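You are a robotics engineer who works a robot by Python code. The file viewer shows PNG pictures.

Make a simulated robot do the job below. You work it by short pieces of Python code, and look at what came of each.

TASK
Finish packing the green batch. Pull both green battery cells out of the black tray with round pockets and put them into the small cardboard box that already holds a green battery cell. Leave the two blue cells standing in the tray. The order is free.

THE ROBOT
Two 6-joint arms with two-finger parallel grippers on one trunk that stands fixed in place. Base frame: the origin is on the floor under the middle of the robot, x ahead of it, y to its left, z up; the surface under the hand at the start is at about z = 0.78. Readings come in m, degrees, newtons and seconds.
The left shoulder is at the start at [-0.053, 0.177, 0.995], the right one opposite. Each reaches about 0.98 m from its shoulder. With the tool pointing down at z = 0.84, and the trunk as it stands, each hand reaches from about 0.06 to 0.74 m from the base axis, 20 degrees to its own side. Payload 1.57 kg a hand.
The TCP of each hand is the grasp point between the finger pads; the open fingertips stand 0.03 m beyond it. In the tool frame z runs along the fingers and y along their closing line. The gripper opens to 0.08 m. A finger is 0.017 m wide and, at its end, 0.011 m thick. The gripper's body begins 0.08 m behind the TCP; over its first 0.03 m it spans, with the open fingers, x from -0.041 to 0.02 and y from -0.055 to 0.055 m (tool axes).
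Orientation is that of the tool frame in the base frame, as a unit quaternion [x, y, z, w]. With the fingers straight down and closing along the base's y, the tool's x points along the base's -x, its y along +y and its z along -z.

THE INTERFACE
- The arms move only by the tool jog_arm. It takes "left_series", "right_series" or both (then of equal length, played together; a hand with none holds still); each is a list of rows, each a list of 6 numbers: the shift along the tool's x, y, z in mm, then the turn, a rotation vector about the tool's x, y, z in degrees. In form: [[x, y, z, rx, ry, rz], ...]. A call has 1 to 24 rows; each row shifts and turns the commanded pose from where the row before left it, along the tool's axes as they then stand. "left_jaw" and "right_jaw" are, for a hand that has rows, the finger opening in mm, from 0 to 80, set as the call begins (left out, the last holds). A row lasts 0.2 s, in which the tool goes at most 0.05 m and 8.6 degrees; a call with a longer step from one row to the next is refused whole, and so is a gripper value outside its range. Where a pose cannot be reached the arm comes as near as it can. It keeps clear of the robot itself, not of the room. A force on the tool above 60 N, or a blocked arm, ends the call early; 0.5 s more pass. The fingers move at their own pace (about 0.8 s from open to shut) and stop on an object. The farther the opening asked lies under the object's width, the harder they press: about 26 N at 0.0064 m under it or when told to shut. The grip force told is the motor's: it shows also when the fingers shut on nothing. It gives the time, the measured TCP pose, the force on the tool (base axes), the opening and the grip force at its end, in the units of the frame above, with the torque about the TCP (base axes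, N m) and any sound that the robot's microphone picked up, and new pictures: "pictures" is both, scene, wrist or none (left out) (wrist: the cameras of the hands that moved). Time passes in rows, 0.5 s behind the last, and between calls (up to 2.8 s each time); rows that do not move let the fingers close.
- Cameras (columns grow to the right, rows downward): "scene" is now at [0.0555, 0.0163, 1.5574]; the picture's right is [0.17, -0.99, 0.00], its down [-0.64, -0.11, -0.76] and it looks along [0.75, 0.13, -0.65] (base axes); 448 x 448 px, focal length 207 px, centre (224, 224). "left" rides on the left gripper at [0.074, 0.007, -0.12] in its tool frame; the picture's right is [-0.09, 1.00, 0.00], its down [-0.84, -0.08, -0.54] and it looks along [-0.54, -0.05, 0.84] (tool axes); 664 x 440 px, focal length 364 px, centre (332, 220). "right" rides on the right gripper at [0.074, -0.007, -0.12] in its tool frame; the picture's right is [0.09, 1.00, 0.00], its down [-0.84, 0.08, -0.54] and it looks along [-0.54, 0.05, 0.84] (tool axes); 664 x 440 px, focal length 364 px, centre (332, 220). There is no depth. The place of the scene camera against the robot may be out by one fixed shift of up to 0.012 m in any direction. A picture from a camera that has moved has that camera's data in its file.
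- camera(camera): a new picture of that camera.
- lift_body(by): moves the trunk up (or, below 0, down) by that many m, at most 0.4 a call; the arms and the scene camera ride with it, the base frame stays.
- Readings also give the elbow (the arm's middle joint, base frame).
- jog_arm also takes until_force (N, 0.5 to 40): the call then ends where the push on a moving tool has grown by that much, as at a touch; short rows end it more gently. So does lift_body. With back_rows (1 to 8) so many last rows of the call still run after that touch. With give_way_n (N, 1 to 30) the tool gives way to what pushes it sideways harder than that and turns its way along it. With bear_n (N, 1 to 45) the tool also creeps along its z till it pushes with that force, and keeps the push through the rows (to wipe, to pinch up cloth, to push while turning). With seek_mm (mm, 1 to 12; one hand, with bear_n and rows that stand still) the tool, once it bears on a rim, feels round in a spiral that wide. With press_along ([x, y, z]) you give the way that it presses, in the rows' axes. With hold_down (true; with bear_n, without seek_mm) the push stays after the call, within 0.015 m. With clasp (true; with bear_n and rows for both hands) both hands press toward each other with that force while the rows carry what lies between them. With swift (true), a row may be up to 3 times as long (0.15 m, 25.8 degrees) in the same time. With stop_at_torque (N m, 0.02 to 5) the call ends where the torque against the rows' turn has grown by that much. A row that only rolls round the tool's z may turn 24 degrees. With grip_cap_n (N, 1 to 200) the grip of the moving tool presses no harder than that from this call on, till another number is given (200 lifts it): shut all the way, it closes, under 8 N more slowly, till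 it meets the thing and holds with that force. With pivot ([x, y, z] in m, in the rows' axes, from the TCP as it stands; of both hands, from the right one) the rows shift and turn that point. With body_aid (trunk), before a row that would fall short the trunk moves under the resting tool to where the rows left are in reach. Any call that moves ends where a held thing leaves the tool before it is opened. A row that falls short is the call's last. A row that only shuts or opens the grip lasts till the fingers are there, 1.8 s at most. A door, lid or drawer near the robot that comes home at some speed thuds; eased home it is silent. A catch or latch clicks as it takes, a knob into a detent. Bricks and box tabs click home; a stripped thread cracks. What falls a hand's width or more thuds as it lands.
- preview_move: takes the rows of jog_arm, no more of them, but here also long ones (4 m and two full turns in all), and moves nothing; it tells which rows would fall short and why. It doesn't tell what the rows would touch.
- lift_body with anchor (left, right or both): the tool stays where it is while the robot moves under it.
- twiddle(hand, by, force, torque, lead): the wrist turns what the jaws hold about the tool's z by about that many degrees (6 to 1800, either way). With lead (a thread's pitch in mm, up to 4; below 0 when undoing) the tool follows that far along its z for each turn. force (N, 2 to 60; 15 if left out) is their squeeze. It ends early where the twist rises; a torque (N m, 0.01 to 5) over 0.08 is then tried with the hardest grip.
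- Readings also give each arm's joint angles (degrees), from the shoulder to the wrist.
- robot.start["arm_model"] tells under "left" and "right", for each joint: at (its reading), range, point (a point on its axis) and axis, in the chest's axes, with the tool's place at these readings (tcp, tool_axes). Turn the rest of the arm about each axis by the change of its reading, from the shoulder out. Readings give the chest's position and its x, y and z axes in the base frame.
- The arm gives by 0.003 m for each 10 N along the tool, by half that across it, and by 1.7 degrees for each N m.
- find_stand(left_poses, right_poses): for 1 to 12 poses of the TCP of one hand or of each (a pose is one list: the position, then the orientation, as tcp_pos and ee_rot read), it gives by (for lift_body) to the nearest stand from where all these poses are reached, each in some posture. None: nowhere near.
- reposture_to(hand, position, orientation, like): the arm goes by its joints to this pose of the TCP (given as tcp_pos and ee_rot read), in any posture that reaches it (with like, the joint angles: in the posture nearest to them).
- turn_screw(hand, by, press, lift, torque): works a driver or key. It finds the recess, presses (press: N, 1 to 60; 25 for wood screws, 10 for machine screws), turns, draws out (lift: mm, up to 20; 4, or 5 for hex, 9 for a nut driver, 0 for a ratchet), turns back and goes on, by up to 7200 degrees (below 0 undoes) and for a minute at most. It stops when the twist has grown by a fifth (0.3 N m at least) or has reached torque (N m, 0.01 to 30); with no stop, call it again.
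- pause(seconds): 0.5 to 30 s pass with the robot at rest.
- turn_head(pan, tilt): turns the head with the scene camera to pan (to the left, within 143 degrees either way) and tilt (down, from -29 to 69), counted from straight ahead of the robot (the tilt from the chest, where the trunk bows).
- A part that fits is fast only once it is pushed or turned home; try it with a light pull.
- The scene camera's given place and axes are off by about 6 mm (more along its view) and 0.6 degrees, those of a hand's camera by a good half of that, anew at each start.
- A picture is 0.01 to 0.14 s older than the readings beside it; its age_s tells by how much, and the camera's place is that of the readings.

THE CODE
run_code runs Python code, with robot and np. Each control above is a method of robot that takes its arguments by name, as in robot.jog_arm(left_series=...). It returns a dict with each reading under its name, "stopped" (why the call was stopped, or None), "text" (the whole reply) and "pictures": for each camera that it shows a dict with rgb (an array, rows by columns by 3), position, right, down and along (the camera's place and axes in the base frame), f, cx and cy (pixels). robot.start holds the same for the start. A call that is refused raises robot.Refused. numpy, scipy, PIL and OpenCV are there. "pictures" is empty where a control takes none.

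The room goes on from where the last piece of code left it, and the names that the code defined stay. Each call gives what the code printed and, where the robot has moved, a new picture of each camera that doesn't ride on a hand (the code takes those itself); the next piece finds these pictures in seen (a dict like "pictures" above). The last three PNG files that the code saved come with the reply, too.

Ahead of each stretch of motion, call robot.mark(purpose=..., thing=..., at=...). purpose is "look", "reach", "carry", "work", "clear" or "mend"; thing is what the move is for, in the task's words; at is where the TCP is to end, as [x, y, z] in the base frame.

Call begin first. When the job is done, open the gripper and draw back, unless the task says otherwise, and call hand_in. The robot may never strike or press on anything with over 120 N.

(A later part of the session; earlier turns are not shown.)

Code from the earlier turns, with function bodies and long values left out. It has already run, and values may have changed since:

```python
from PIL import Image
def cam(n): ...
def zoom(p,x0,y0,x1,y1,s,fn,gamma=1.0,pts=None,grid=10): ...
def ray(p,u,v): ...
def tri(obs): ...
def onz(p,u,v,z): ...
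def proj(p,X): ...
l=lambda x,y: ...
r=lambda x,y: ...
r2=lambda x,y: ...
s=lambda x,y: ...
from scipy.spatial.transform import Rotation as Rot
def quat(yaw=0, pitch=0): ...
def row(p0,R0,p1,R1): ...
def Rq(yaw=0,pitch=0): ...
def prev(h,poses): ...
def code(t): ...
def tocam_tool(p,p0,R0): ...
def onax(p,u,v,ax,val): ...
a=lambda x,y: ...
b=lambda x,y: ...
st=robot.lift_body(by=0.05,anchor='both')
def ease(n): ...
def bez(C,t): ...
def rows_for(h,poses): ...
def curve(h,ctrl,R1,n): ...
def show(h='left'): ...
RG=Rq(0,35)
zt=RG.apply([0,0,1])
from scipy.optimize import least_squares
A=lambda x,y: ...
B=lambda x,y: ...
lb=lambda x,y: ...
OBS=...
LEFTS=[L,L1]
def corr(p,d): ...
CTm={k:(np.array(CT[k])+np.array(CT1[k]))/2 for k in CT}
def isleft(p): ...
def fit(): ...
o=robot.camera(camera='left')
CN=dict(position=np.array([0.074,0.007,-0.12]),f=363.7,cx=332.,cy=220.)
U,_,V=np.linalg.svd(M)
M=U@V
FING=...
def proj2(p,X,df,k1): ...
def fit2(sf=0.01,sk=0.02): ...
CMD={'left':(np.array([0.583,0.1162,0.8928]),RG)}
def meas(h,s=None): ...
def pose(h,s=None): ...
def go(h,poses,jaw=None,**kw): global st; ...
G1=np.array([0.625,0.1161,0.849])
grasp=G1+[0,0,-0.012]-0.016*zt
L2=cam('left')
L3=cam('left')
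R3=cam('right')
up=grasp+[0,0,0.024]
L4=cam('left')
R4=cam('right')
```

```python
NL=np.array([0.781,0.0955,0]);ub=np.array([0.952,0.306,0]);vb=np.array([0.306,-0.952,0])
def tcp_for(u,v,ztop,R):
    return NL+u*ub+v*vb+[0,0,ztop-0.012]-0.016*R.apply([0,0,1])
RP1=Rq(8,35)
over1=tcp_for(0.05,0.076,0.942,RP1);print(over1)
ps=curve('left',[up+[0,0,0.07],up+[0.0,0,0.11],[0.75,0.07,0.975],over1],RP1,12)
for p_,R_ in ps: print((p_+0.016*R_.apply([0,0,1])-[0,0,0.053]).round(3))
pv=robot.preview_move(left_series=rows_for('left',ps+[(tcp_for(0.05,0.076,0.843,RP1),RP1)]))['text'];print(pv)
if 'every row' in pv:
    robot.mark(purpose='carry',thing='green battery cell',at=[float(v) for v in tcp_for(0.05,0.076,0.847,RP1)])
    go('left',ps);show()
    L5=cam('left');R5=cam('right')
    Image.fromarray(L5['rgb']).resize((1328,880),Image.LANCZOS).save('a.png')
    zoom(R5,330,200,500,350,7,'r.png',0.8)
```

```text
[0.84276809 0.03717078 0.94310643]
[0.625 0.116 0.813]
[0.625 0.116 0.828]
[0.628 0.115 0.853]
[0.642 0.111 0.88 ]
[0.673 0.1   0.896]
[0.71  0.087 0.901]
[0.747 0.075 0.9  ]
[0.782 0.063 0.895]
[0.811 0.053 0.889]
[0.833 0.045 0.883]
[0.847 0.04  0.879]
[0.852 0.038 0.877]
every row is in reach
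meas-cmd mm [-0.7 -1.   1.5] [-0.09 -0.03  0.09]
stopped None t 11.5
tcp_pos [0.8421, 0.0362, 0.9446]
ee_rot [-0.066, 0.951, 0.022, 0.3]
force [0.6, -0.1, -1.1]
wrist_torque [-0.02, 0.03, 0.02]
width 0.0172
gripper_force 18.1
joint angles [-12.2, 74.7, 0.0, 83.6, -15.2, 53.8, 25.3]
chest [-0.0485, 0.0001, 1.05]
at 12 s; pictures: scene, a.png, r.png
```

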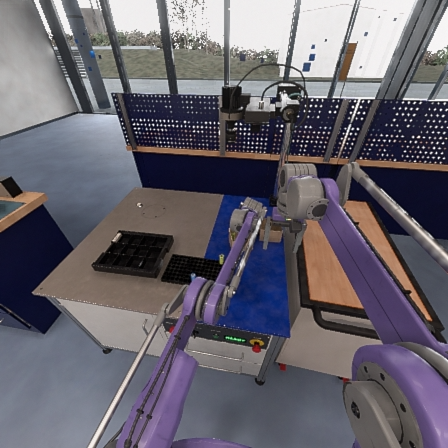

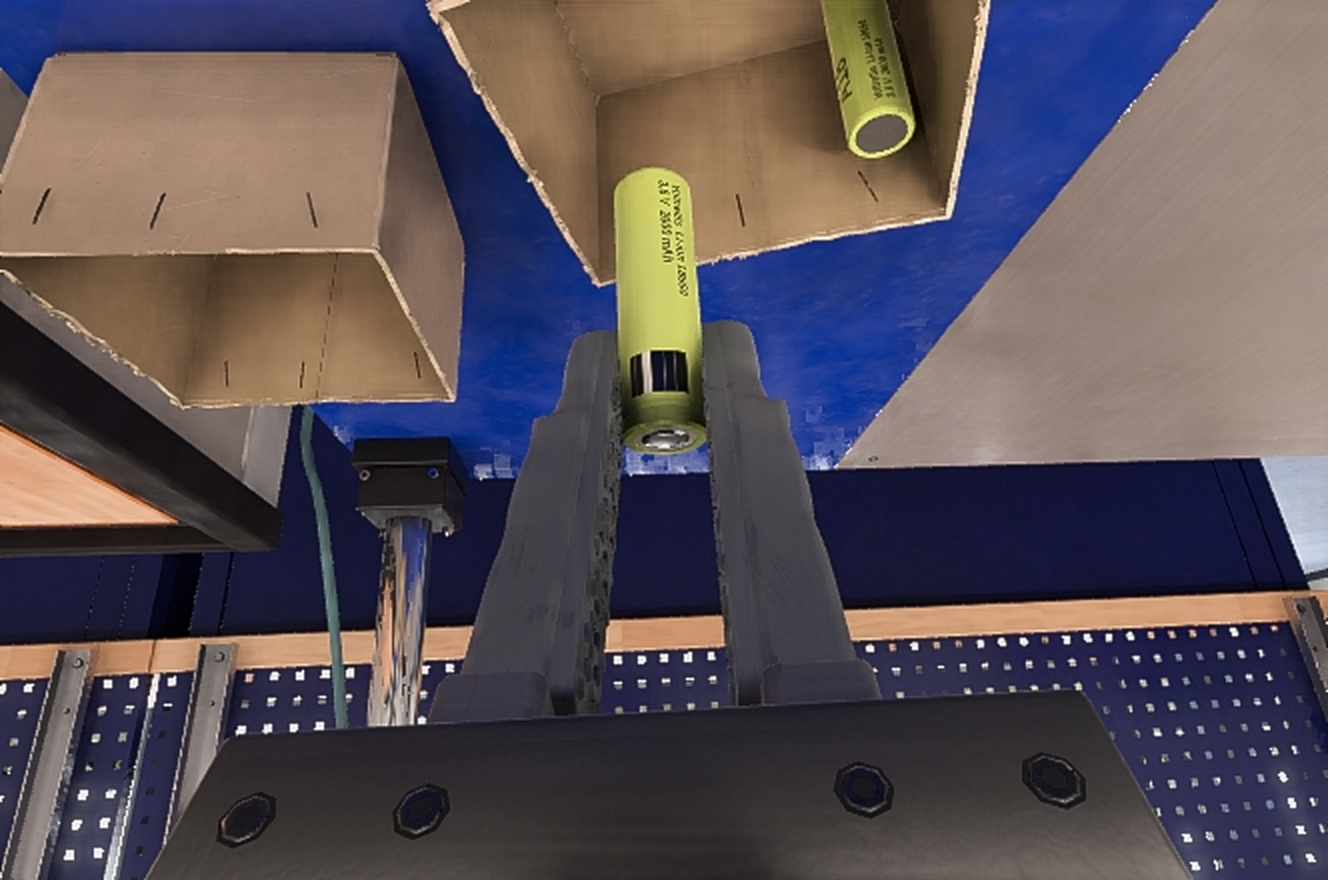

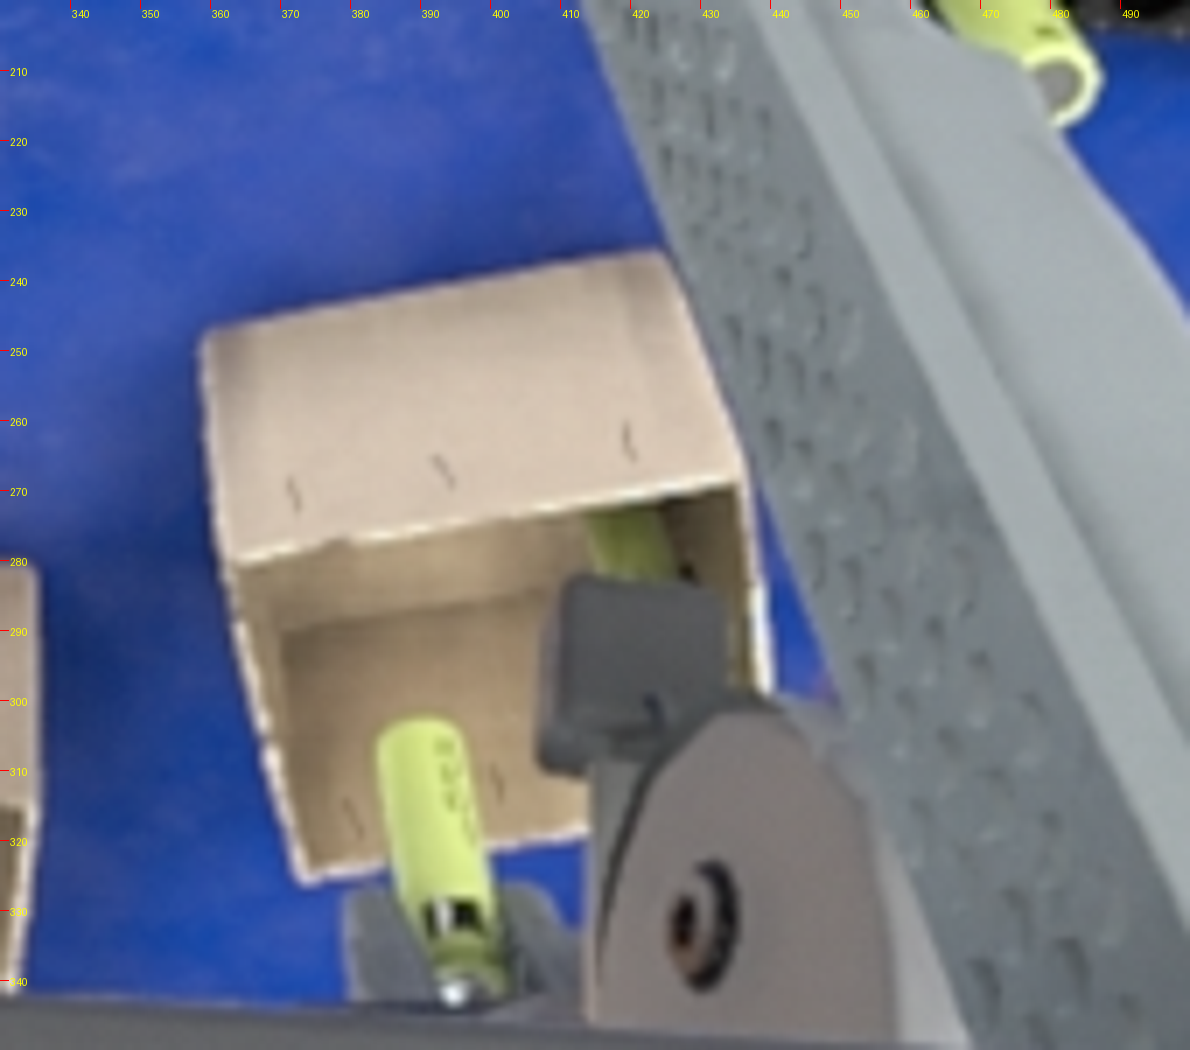

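```python
h=lambda p,x,y:(p,x/2,y/2)
LEFTS+= [L2,L4,L5]
OBS['G1'].append(h(L2,666,438));OBS['Bc']+= [h(L2,632,250),h(L4,632,104)]
OBS['pin1'].append(h(L2,1231,54));OBS['pin2']+=[h(L2,1050,291),h(L4,1029,205)]
OBS['NL']+=[h(L2,646,614),h(L4,647,557)]
OBS['FL']+=[h(L2,724,639),h(L5,950,218)]
OBS['FR']+=[h(L5,598,287)]
OBS['NR']=[r2(140,480),h(L4,428,587),h(L5,429,7)]
OBS['botNR'].append(h(L4,443,424))
OBS['packed'].append(h(L5,881,133))
OBS['floorFR']=[r2(200,565),h(L5,598,96)]
so,X=fit2(0.003,0.01);print('cost',so.cost);print(so.x[:6].round(4),so.x[6:12].round(4),so.x[12:18].round(4))
for k in ('G1','G2','Bc','pin2','pk3'): print(k,X[k].round(4))
for k in ('botNL','botNR','NL','NR','FL','FR','floorFR','packed'): print(k,X[k].round(4),'u,v',((X[k]-NL)@ub).round(4),((X[k]-NL)@vb).round(4))
```

```text
cost 32.338601222901886
[ 0.     -0.0009 -0.002  -0.0058 -0.     -0.0023] [ 0.0014  0.0038 -0.0017 -0.0056  0.0033  0.0001] [ 0.     -0.0028 -0.0007  0.0017  0.0291 -0.0683]
G1 [0.6261 0.1161 0.8504]
G2 [0.6901 0.136  0.8512]
Bc [0.5614 0.1164 0.8504]
pin2 [0.6367 0.2077 0.816 ]
pk3 [0.6911 0.1563 0.8014]
botNL [0.7826 0.0951 0.7817] u,v 0.0014 0.0009
botNR [ 0.8186 -0.0086  0.7796] u,v 0.0039 0.1106
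NL [0.7823 0.0959 0.8635] u,v 0.0014 0.0
NR [ 0.8155 -0.0097  0.8634] u,v 0.0007 0.1107
FL [0.88   0.1273 0.8637] u,v 0.104 -0.0
FR [0.9128 0.0219 0.8648] u,v 0.1029 0.1104
floorFR [0.9097 0.0237 0.7847] u,v 0.1005 0.1078
packed [0.8614 0.1022 0.8496] u,v 0.0785 0.0182
at 12 s; pictures: none, as the robot has not moved
```

```python
near=tcp_for(0.05,0.076,0.854,RP1)
go('left',curve('left',[near],RP1,7));show()
L6=cam('left')
if not st['stopped'] and np.linalg.norm(st['left_force'])<3:
    go('left',[(near-[0,0,0.001*i],RP1) for i in range(1,10)],until_force=2.0);show()
L7=cam('left');R7=cam('right')
Image.fromarray(L7['rgb']).resize((1328,880),Image.LANCZOS).save('a.png')
zoom(R7,330,200,500,350,7,'r.png',0.8)
```

```text
meas-cmd mm [1.6 0.1 1.4] [-0.2  -0.03  0.12]
stopped None t 13.3
tcp_pos [0.8444, 0.0373, 0.8565]
ee_rot [-0.066, 0.951, 0.023, 0.3]
force [1.0, 0.2, -1.3]
wrist_torque [0.04, -0.02, -0.03]
width 0.0172
gripper_force 18.1
joint angles [-12.0, 79.3, 0.0, 94.5, -15.0, 53.7, 25.0]
chest [-0.0485, 0.0001, 1.05]
meas-cmd mm [ 0.1 -1.1  2.4] [-0.2  -0.03  0.12]
stopped stopped in row 9 (left hand): the force on the tool changed by as much as was asked; the commanded pose now lies on the row's line, as far along as the tool got t 15.6
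tcp_pos [0.8429, 0.0361, 0.8485]
ee_rot [-0.066, 0.951, 0.023, 0.3]
force [-0.5, 0.0, -0.7]
wrist_torque [-0.01, 0.02, 0.01]
width 0.0172
gripper_force 17.9
joint angles [-12.1, 79.8, 0.0, 95.5, -15.1, 53.7, 25.1]
chest [-0.0486, 0.0001, 1.05]
at 16 s; pictures: scene, a.png, r.png
```

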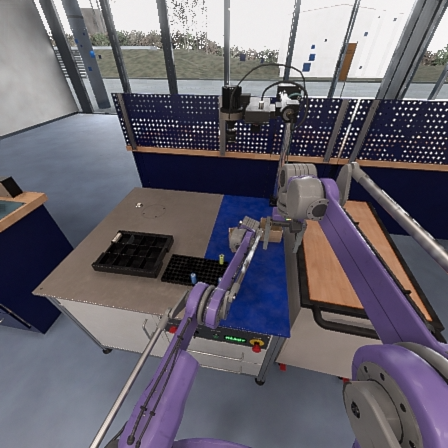

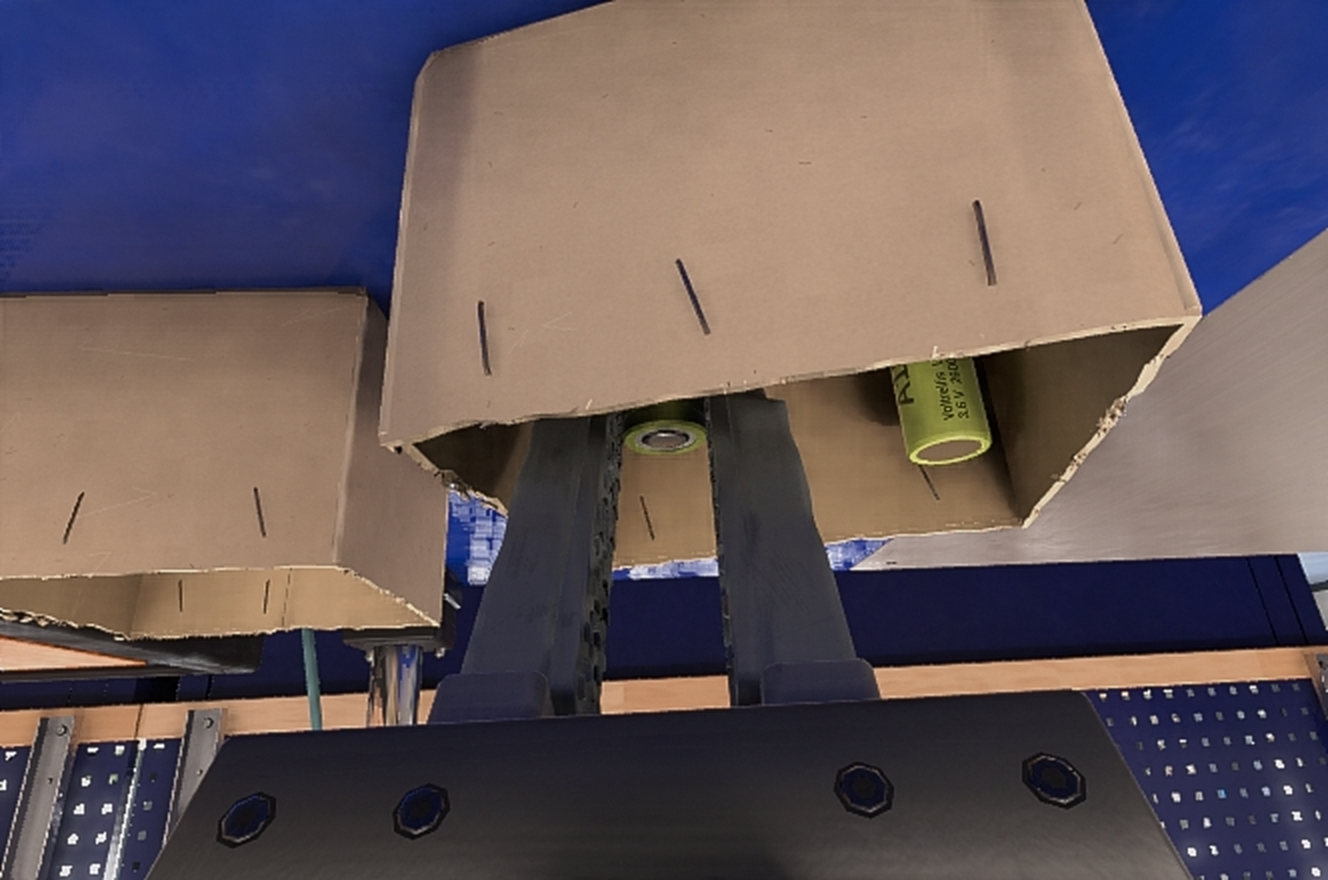

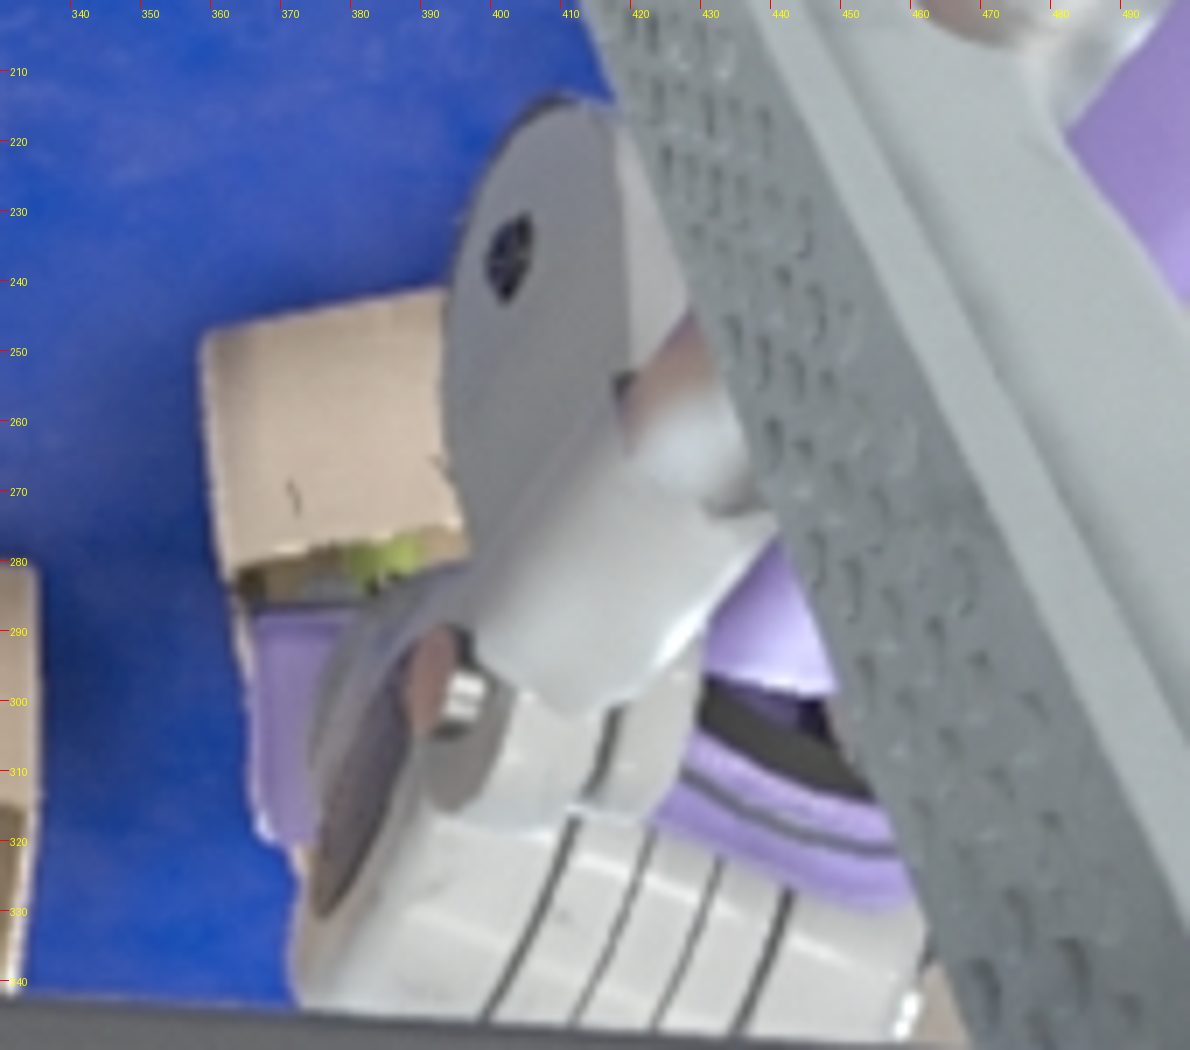

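```python
c7=corr(L7,so.x[:6])
print('packed top',onax(c7,950/2,448/2,0,0.8614),'held top',onax(c7,665/2,438/2,0,0.8535))
p_now=np.array([near[0],near[1],0.8478]);CMD['left']=(p_now,RP1)
out1=p_now+[-0.022,-0.003,0.072]
robot.mark(purpose='clear',thing='green battery cell',at=[float(v) for v in out1])
go('left',[(p_now,RP1)]+curve('left',[out1],RP1,5),jaw=27);show()
L8=cam('left');R8=cam('right')
Image.fromarray(L8['rgb']).resize((1328,880),Image.LANCZOS).save('a.png')
zoom(R8,330,200,500,350,7,'r.png',0.8)
```

```text
packed top [0.8614 0.1027 0.8489] held top [0.8535 0.037  0.8479]
meas-cmd mm [-0.7  0.1  0.7] [-0.2  -0.03  0.12]
stopped None t 17.5
tcp_pos [0.8201, 0.0343, 0.9205]
ee_rot [-0.066, 0.951, 0.023, 0.3]
force [-1.2, 0.3, 0.9]
wrist_torque [0.01, 0.05, 0.02]
width 0.0271
gripper_force 0.1
joint angles [-12.8, 65.7, 0.0, 97.3, -15.5, 53.9, 25.9]
chest [-0.0486, 0.0001, 1.05]
at 18 s; pictures: scene, a.png, r.png
```

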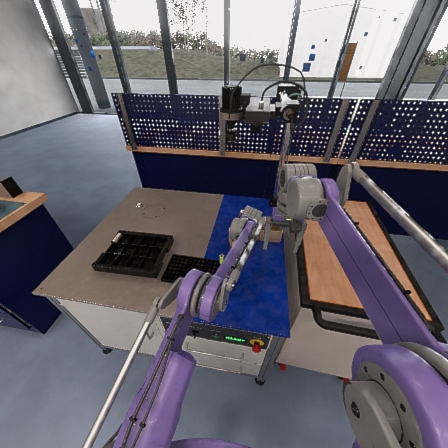

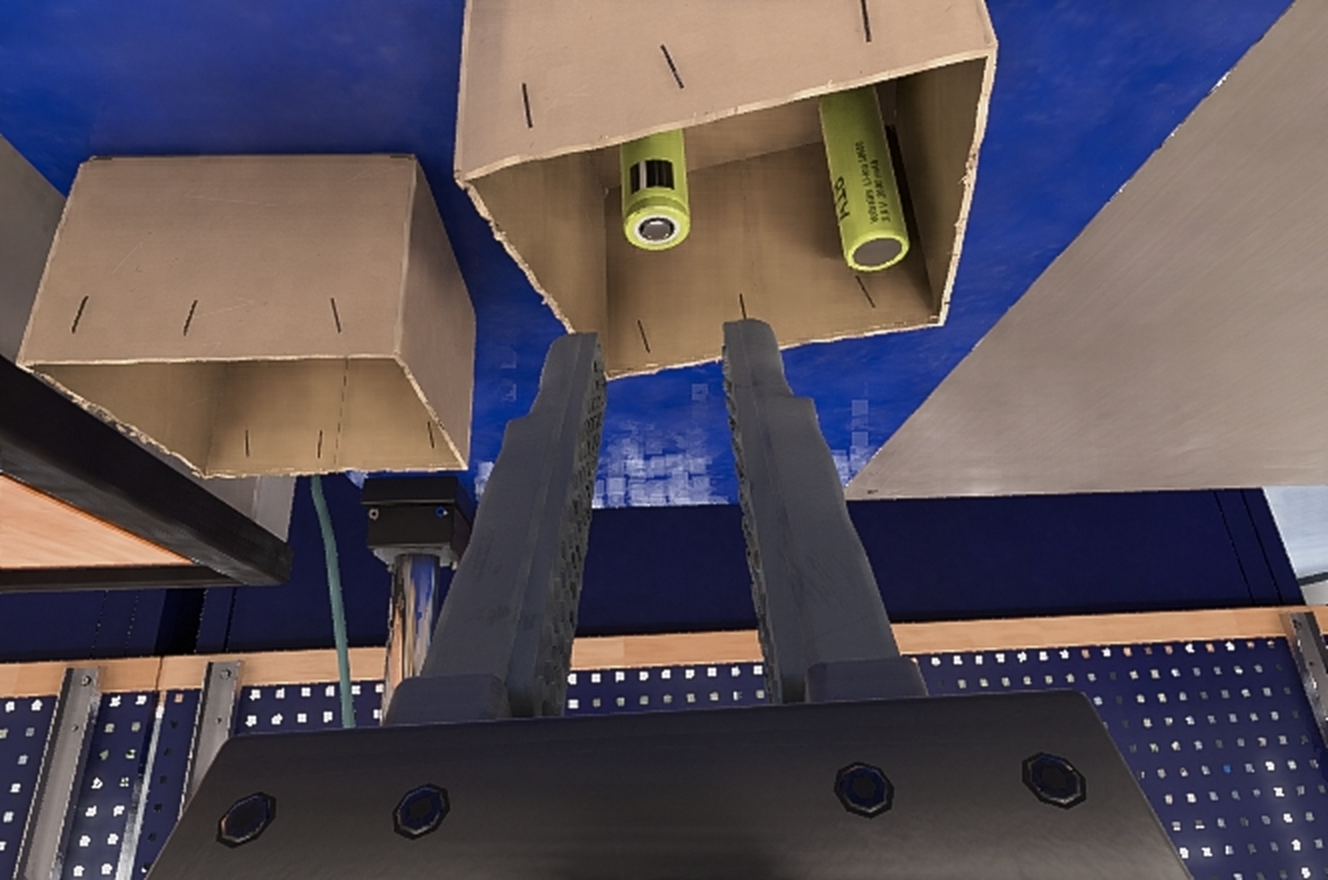

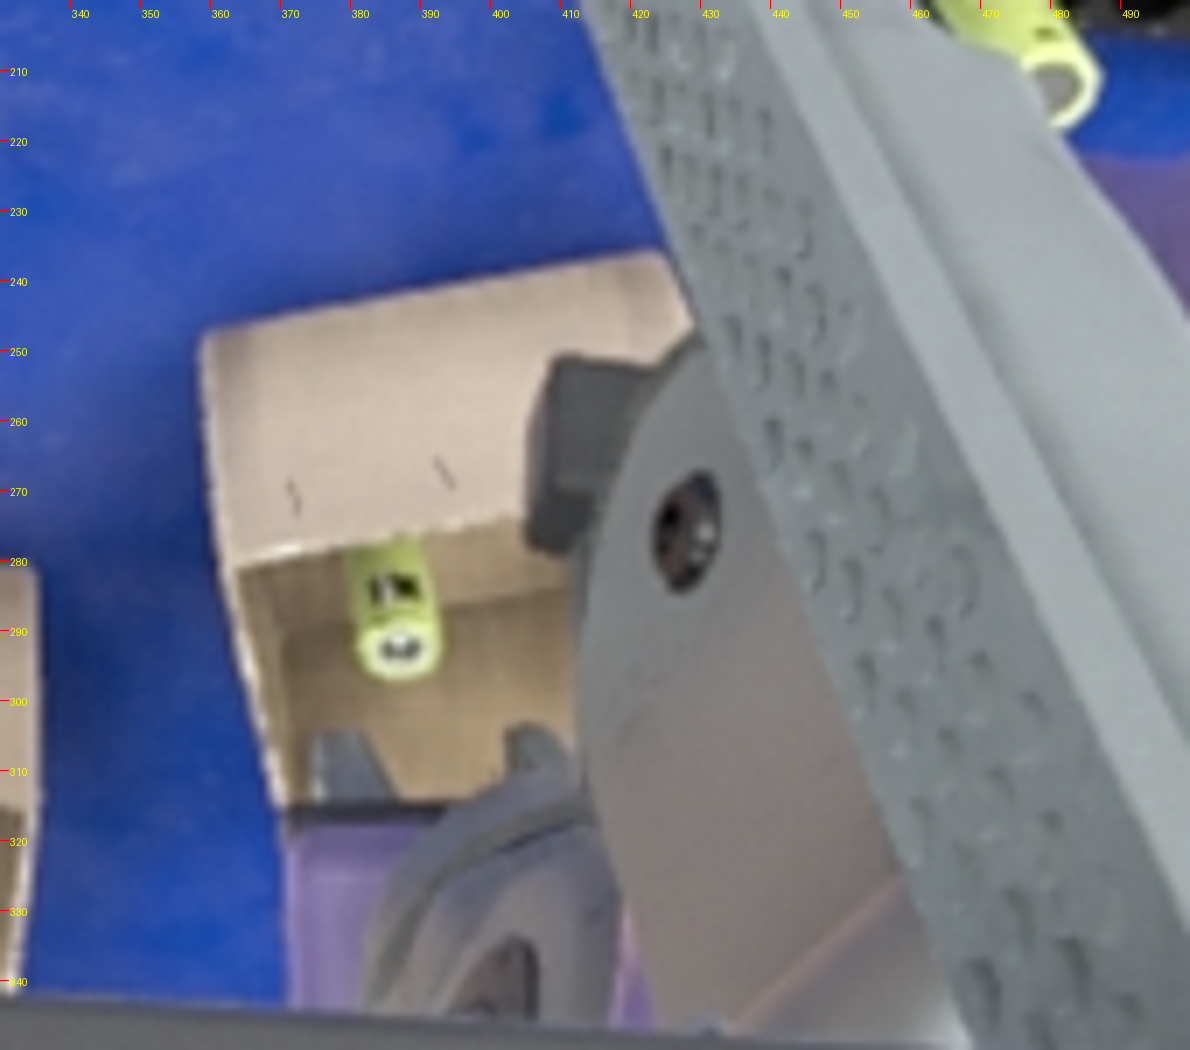

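```python
c8=corr(L8,so.x[:6]);C1=onz(c8,656/2,229/2,0.8493);print('cell1 u,v',(C1-NL)@ub,(C1-NL)@vb)
G2=np.array([0.6892,0.1359,0.849])
grasp2=G2+[0,0,-0.012]-0.016*RP1.apply([0,0,1])
ps=curve('left',[[0.75,0.09,0.94],grasp2+[-0.008,0,0.10],grasp2+[-0.008,-0.001,0.08],grasp2+[-0.005,-0.001,0.045],grasp2],RP1,11)
for p_,R_ in ps: print(((p_-grasp2)*1000).round(1))
pv=robot.preview_move(left_series=rows_for('left',ps))['text'];print(pv)
ok=all(abs(RP1.inv().apply(p_-grasp2)[1])<0.003 for p_,_ in ps if p_[2]-grasp2[2]<0.045)
if 'every row' in pv and ok:
    robot.mark(purpose='reach',thing='second green battery cell',at=[float(v) for v in grasp2])
    go('left',ps,jaw=42);show()
    L9=cam('left');R9=cam('right')
    Image.fromarray(L9['rgb']).resize((1328,880),Image.LANCZOS).save('a.png')
```

```text
cell1 u,v 0.049656999999999965 0.07719699999999999
[136.8 -97.4  70.8]
[125.5 -88.8  73.8]
[107.3 -75.4  78.2]
[ 83.4 -58.6  82.9]
[ 55.6 -39.9  86.3]
[ 26.1 -21.   85.5]
[ 1.4 -5.4 70.8]
[-3.7 -1.  42.4]
[-2.1 -0.4 19.5]
[-0.5 -0.1  5. ]
[0. 0. 0.]
every row is in reach
meas-cmd mm [1.4 0.7 0.3] [-0.09 -0.13  0.09]
stopped None t 20.1
tcp_pos [0.6815, 0.1353, 0.8504]
ee_rot [-0.066, 0.951, 0.022, 0.301]
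force [-1.1, 0.4, -1.0]
wrist_torque [0.02, 0.03, 0.0]
width 0.0421
gripper_force 0.1
joint angles [-5.9, 46.0, 0.0, 133.2, -10.5, 52.3, 17.5]
chest [-0.0485, 0.0001, 1.05]
at 20 s; pictures: scene, a.png
```

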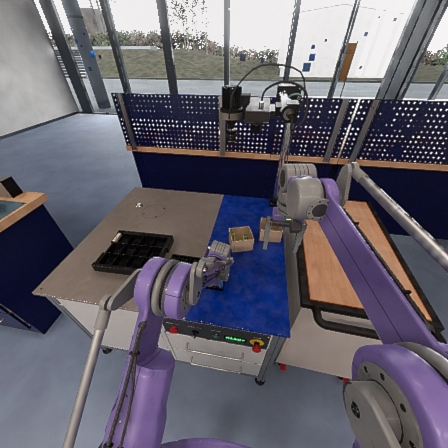

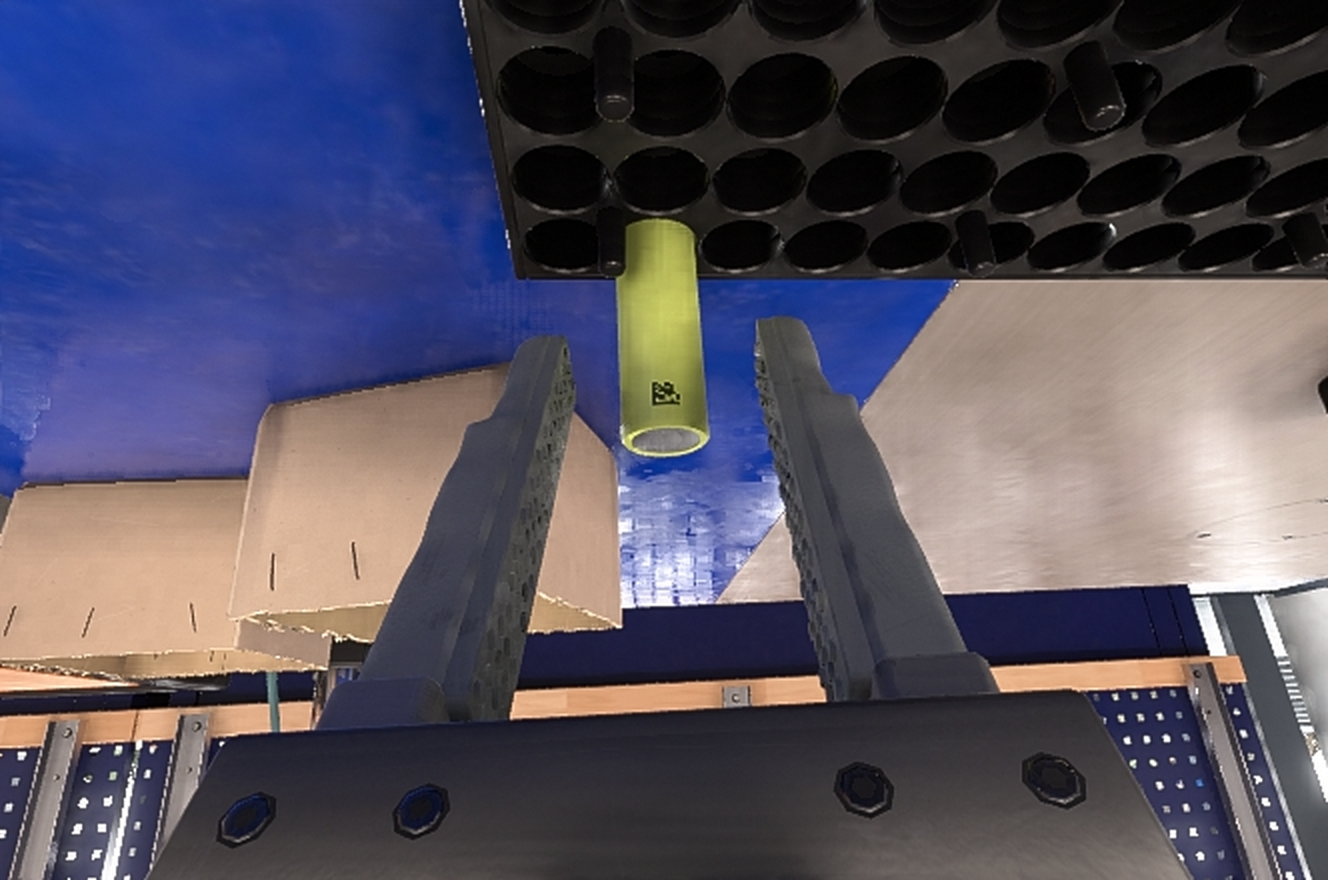

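```python
up2=grasp2+[0,0,0.024]
go('left',[(grasp2,RP1)],jaw=0);show()
robot.mark(purpose='work',thing='second green battery cell',at=[float(v) for v in up2])
if 0.015<st['left_width']<0.019:
    go('left',curve('left',[up2],RP1,5),until_force=6);show()
L10=cam('left')
Image.fromarray(L10['rgb']).resize((1328,880),Image.LANCZOS).save('a.png')
def fingerpts(w):
    pts=[]
    for z in np.arange(-0.05,0.0301,0.002):
        th=0.011 if z>0 else 0.0145
        for sx in (-0.0085,0,0.0085):
            for yy in (w/2,w/2+th/2,w/2+th):
                pts+=[[sx,yy,z],[sx,-yy,z]]
    return np.array(pts)
FP=fingerpts(0.026);res_=[]
for yaw in (8,13,18,23):
  R=Rq(yaw,35)
  for u in np.arange(0.036,0.05,0.001):
    for v in np.arange(0.032,0.046,0.001):
        W=R.apply(FP)+tcp_for(u,v,0.847,R);U=(W-NL)@ub;V=(W-NL)@vb;Z=W[:,2]
        m=Z<0.864;m2=Z<0.851
        c=[U[m].min()-0.003,V[m].min()-0.0025,np.hypot(U[m2]-0.0497,V[m2]-0.0772).min()-0.0093,np.hypot(U[m2]-0.0778,V[m2]-0.0182).min()-0.0093]
        res_.append((min(c),yaw,u,v,np.round(c,4)))
res_.sort(key=lambda t:-t[0])
for t in res_[:8]: print(t)
```

```text
meas-cmd mm [1.4 0.7 0.3] [-0.09 -0.13  0.09]
stopped None t 21.5
tcp_pos [0.6815, 0.1353, 0.8504]
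ee_rot [-0.066, 0.951, 0.022, 0.301]
force [0.2, 0.5, -0.5]
wrist_torque [-0.01, -0.02, 0.01]
width 0.0172
gripper_force 18.4
joint angles [-5.9, 46.0, 0.0, 133.2, -10.5, 52.3, 17.5]
chest [-0.0486, 0.0001, 1.05]
meas-cmd mm [ 0.7 -0.7  0.5] [ 0.05 -0.02  0.16]
stopped None t 23.0
tcp_pos [0.6808, 0.1339, 0.8746]
ee_rot [-0.065, 0.951, 0.021, 0.3]
force [1.0, 0.7, -1.5]
wrist_torque [0.0, 0.03, -0.01]
width 0.0173
gripper_force 18.0
joint angles [-6.0, 43.0, 0.0, 130.2, -10.5, 52.4, 17.6]
chest [-0.0486, 0.0001, 1.05]
(np.float64(0.0073486785795882775), 23, np.float64(0.043000000000000003), np.float64(0.037000000000000005), array([0.0077, 0.0074, 0.0073, 0.0122]))
(np.float64(0.007255473213903525), 23, np.float64(0.044000000000000004), np.float64(0.037000000000000005), array([0.0087, 0.0074, 0.0073, 0.0112]))
(np.float64(0.007163362684571444), 23, np.float64(0.045000000000000005), np.float64(0.037000000000000005), array([0.0097, 0.0074, 0.0072, 0.0103]))
(np.float64(0.007073073426441298), 23, np.float64(0.046000000000000006), np.float64(0.037000000000000005), array([0.0107, 0.0074, 0.0071, 0.0093]))
(np.float64(0.006936925501014171), 18, np.float64(0.041), np.float64(0.037000000000000005), array([0.008 , 0.007 , 0.0069, 0.0126]))
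(np.float64(0.006936531513978935), 18, np.float64(0.04), np.float64(0.037000000000000005), array([0.007 , 0.007 , 0.0069, 0.0136]))
(np.float64(0.006933448337250896), 18, np.float64(0.042), np.float64(0.037000000000000005), array([0.009 , 0.007 , 0.0069, 0.0116]))
(np.float64(0.0069268348441123145), 18, np.float64(0.043000000000000003), np.float64(0.037000000000000005), array([0.01  , 0.007 , 0.0069, 0.0106]))
at 23 s; pictures: scene, a.png
```

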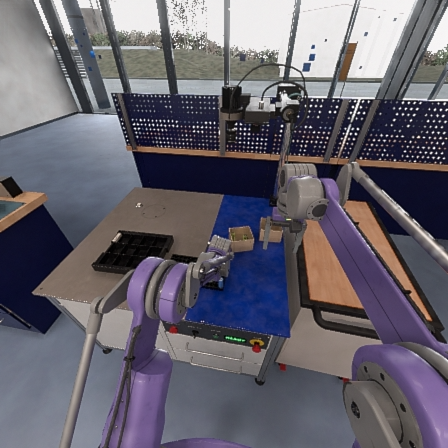

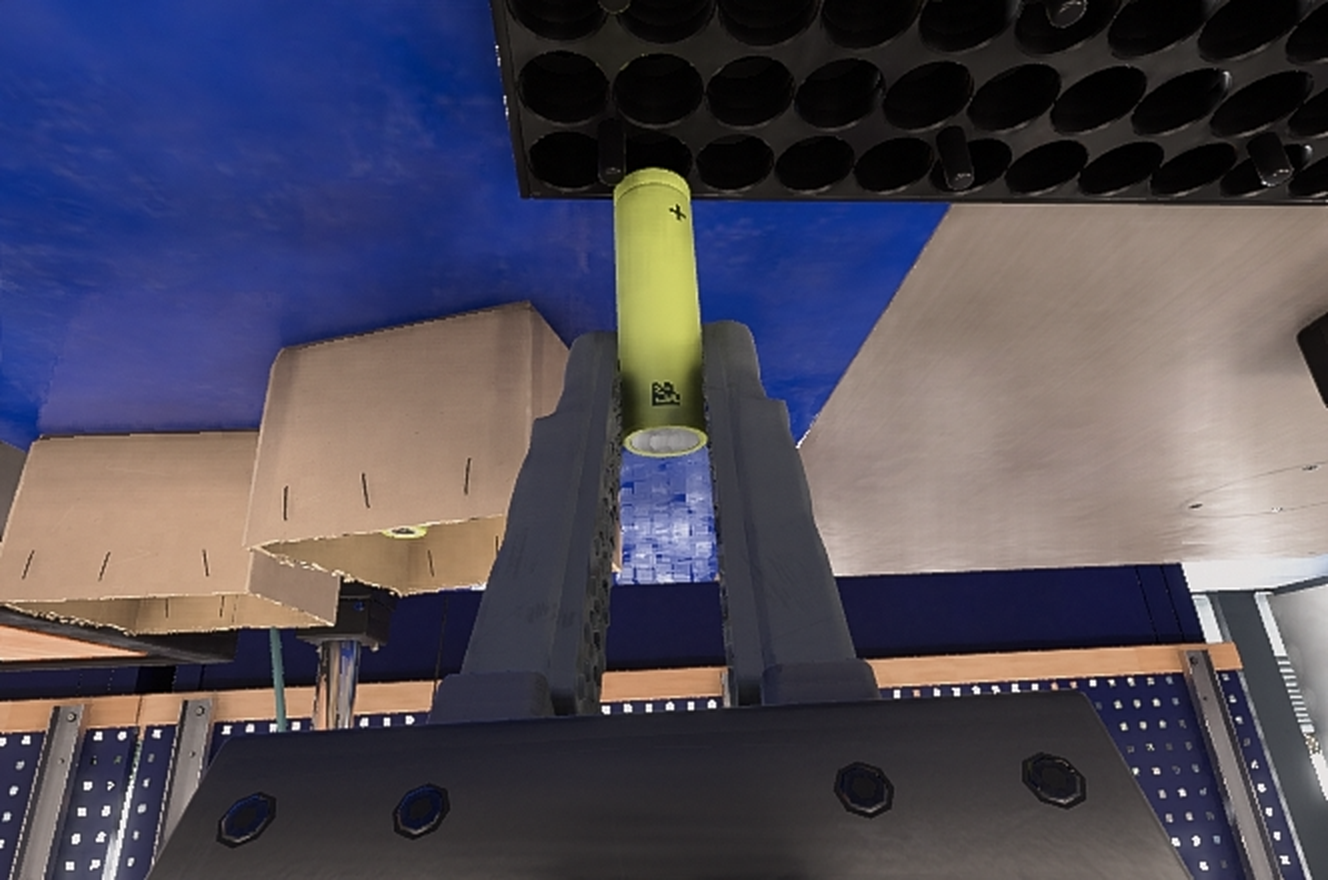

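```python
RP2=Rq(18,35);U2,V2=0.042,0.0365
over2=tcp_for(U2,V2,0.942,RP2)
ps=curve('left',[up2+[0,0,0.07],up2+[0.0,0,0.11],[0.79,0.085,0.985],over2],RP2,10)
for p_,R_ in ps: print((p_+0.016*R_.apply([0,0,1])-[0,0,0.053]).round(3))
pv=robot.preview_move(left_series=rows_for('left',ps+[(tcp_for(U2,V2,0.843,RP2),RP2)]))['text'];print(pv)
if 'every row' in pv:
    robot.mark(purpose='carry',thing='second green battery cell',at=[float(v) for v in tcp_for(U2,V2,0.847,RP2)])
    go('left',ps);show()
    L11=cam('left');c=corr(L11,so.x[:6])
    pts=[proj(c,X[k]) for k in ('NL','NR','FL','FR','packed')]+[proj(c,C1),proj(c,NL+U2*ub+V2*vb+[0,0,0.849]),proj(c,NL+U2*ub+V2*vb+[0,0,0.9435])]
    zoom(L11,0,0,664,440,2,'a.png',1.0,pts,grid=50)
```

```text
[0.689 0.136 0.814]
[0.689 0.136 0.83 ]
[0.692 0.135 0.856]
[0.705 0.129 0.884]
[0.733 0.117 0.901]
[0.765 0.103 0.905]
[0.794 0.09  0.9  ]
[0.816 0.08  0.89 ]
[0.829 0.075 0.881]
[0.832 0.074 0.877]
every row is in reach
meas-cmd mm [-0.9 -1.1  0.4] [ 0.15 -0.23 -0.04]
stopped None t 25.4
tcp_pos [0.8225, 0.0697, 0.9435]
ee_rot [-0.149, 0.941, 0.046, 0.299]
force [-0.2, 0.2, -0.7]
wrist_torque [-0.01, 0.02, 0.02]
width 0.0173
gripper_force 19.0
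joint angles [-11.5, 65.2, 0.0, 93.7, -20.5, 56.0, 36.1]
chest [-0.0485, 0.0001, 1.05]
at 25 s; pictures: scene, a.png
```

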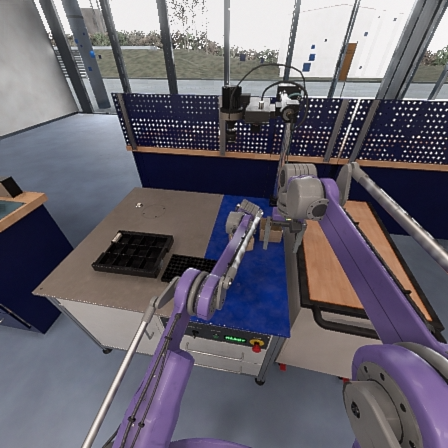

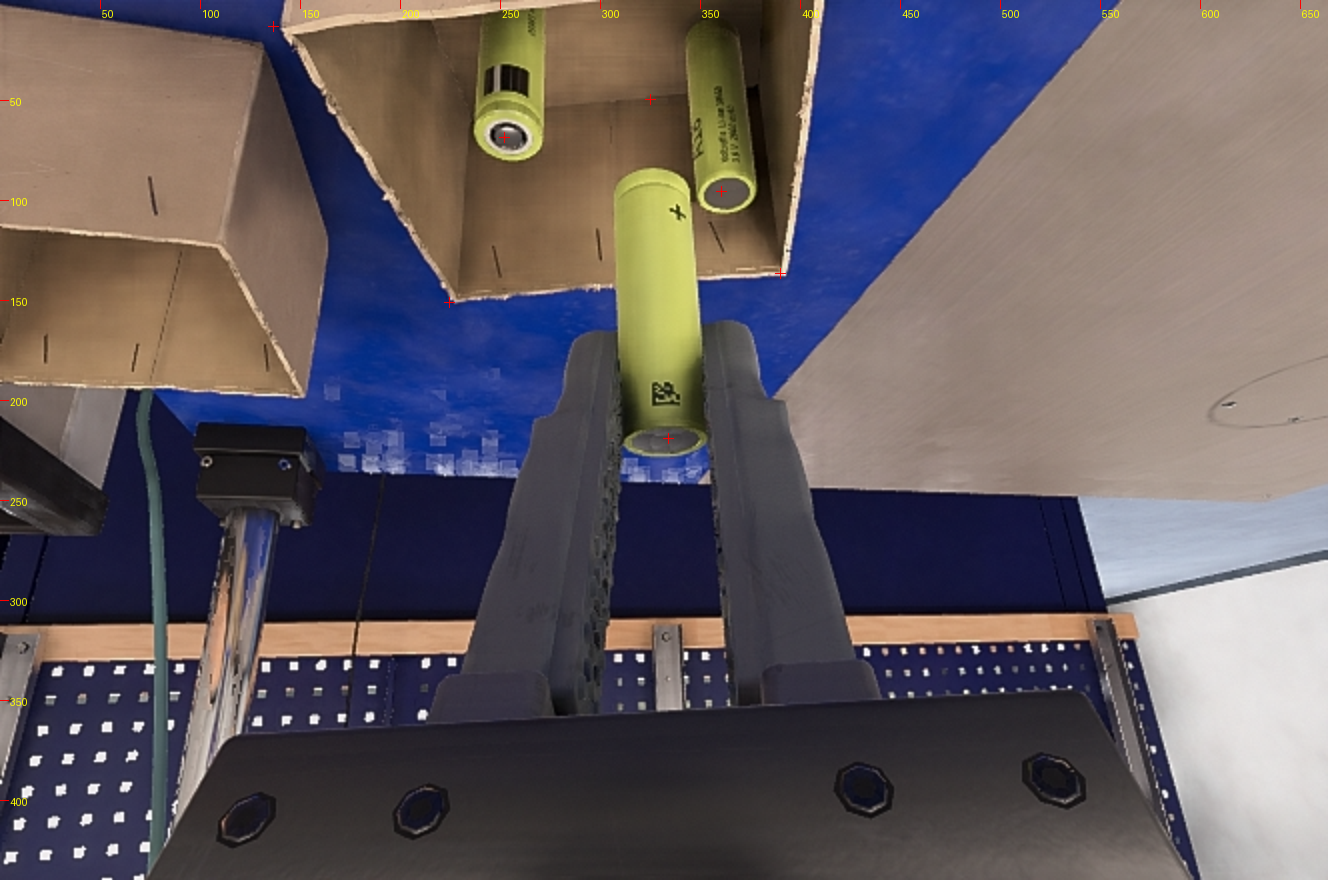

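```python
V2=0.035
near2=tcp_for(U2,V2,0.851,RP2)
go('left',curve('left',[near2],RP2,7));show()
if not st['stopped'] and np.linalg.norm(st['left_force'])<3:
    go('left',[(near2-[0,0,0.001*i],RP2) for i in range(1,9)],until_force=2.0);show()
L12=cam('left');R12=cam('right')
Image.fromarray(L12['rgb']).resize((1328,880),Image.LANCZOS).save('a.png')
```

```text
meas-cmd mm [ 1.6 -1.4  1.5] [0.25 0.17 0.08]
stopped None t 27.1
tcp_pos [0.8246, 0.0708, 0.8536]
ee_rot [-0.148, 0.943, 0.045, 0.296]
force [0.6, 0.2, -0.7]
wrist_torque [0.01, 0.01, 0.04]
width 0.0173
gripper_force 18.4
joint angles [-11.2, 72.3, 0.0, 102.8, -20.2, 56.3, 35.6]
chest [-0.0485, 0.0001, 1.05]
meas-cmd mm [ 0.6 -1.3  3.5] [0.25 0.17 0.08]
stopped stopped in row 7 (left hand): the force on the tool changed by as much as was asked; the commanded pose now lies on the row's line, as far along as the tool got t 29.0
tcp_pos [0.8236, 0.0709, 0.8476]
ee_rot [-0.148, 0.943, 0.045, 0.296]
force [0.3, -1.2, 0.2]
wrist_torque [0.0, -0.01, 0.0]
width 0.0173
gripper_force 18.4
joint angles [-11.2, 72.6, 0.0, 103.3, -20.1, 56.3, 35.5]
chest [-0.0486, 0.0001, 1.05]
at 29 s; pictures: scene, a.png
```

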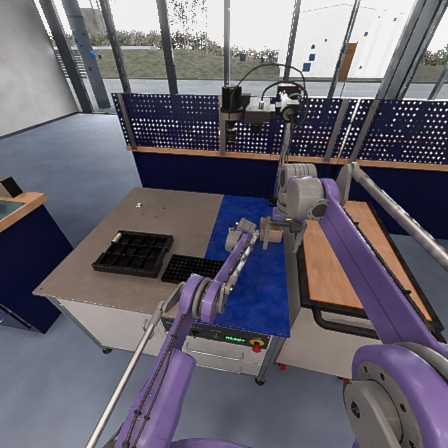

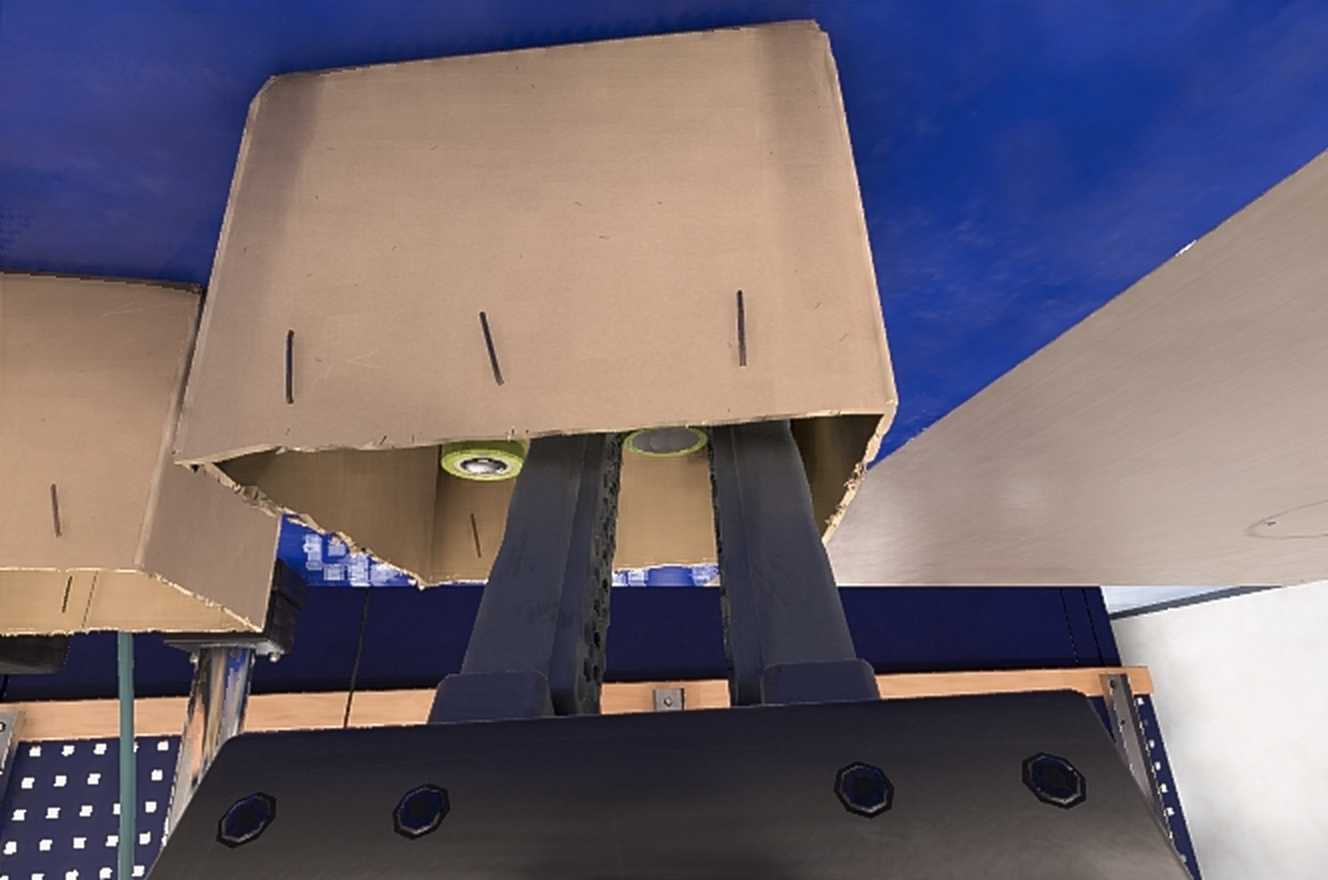

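```python
p_now=np.array([near2[0],near2[1],0.847]);CMD['left']=(p_now,RP2)
end=np.array([0.66,0.17,1.03])
ps=curve('left',[p_now-0.015*ub+[0,0,0.06],p_now-0.025*ub+[0,0,0.11],p_now-0.04*ub+[0,0,0.17],end],Rq(8,25),11)
for p_,R_ in ps: print(round((p_-p_now)@ub,4),round((p_-p_now)@vb,4),round(p_[2]-p_now[2],4))
pv=robot.preview_move(left_series=rows_for('left',ps))['text'];print(pv)
if 'every row' in pv:
    robot.mark(purpose='clear',thing='second green battery cell',at=[float(v) for v in end])
    go('left',[(p_now,RP2)]+ps,jaw=26);print(st['text'])
    L13=cam('left');R13=cam('right');S13=cam('scene')
    Image.fromarray(L13['rgb']).resize((1328,880),Image.LANCZOS).save('a.png')
    Image.fromarray(R13['rgb']).resize((1328,880),Image.LANCZOS).save('b.png')
    zoom(R13,345,220,465,340,8,'r.png',0.8)
```

```text
-0.0015 -0.0 0.006
-0.0057 -0.0 0.0233
-0.0124 -0.0003 0.0508
-0.0219 -0.003 0.0856
-0.0368 -0.0142 0.1223
-0.0574 -0.0384 0.1509
-0.0791 -0.0692 0.1676
-0.0982 -0.0988 0.1764
-0.1129 -0.1225 0.1806
-0.1221 -0.1377 0.1825
-0.1252 -0.143 0.183
every row is in reach
meas-cmd mm [-1.4 -1.2  2.4] [ 0.02 -0.12  0.01]
time_s: 32.0
left_tcp_pos: [0.6586, 0.1688, 1.0324]
left_ee_rot: [-0.068, 0.974, 0.015, 0.217]
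left_force: [0.5, -0.2, 0.0]
left_wrist_torque: [-0.01, -0.03, 0.0]
left_width: 0.0262
left_gripper_force: 0.1
left_joint angles: [-2.0, 28.6, 0.0, 104.5, -4.9, 61.3, 11.4]
left_elbow: [0.1662, 0.1707, 1.3383]
right_tcp_pos: [0.5183, -0.0842, 1.1472]
right_ee_rot: [0.0, 1.0, 0.0, 0.0]
right_force: [-1.1, -0.4, -0.2]
right_wrist_torque: [0.0, -0.01, -0.01]
right_width: 0.08
right_gripper_force: 0.1
right_joint angles: [-10.2, 18.1, 0.0, 84.7, -0.7, 86.2, 10.2]
right_elbow: [0.1075, -0.1589, 1.3665]
left joints allow a turn about the tool's z of: [180.0, -160.0]
trunk travel left (down, up): [-0.328, 0.0]
chest position: [-0.0487, 0.0001, 1.05]
chest axes: [[0.9977, 0.0, -0.0676], [0.0, 1.0, 0.0], [0.0676, 0.0, 0.9977]]
head pan, tilt: [9.5, 40.6]
at 32 s; pictures: scene, a.png, b.png, r.png
```

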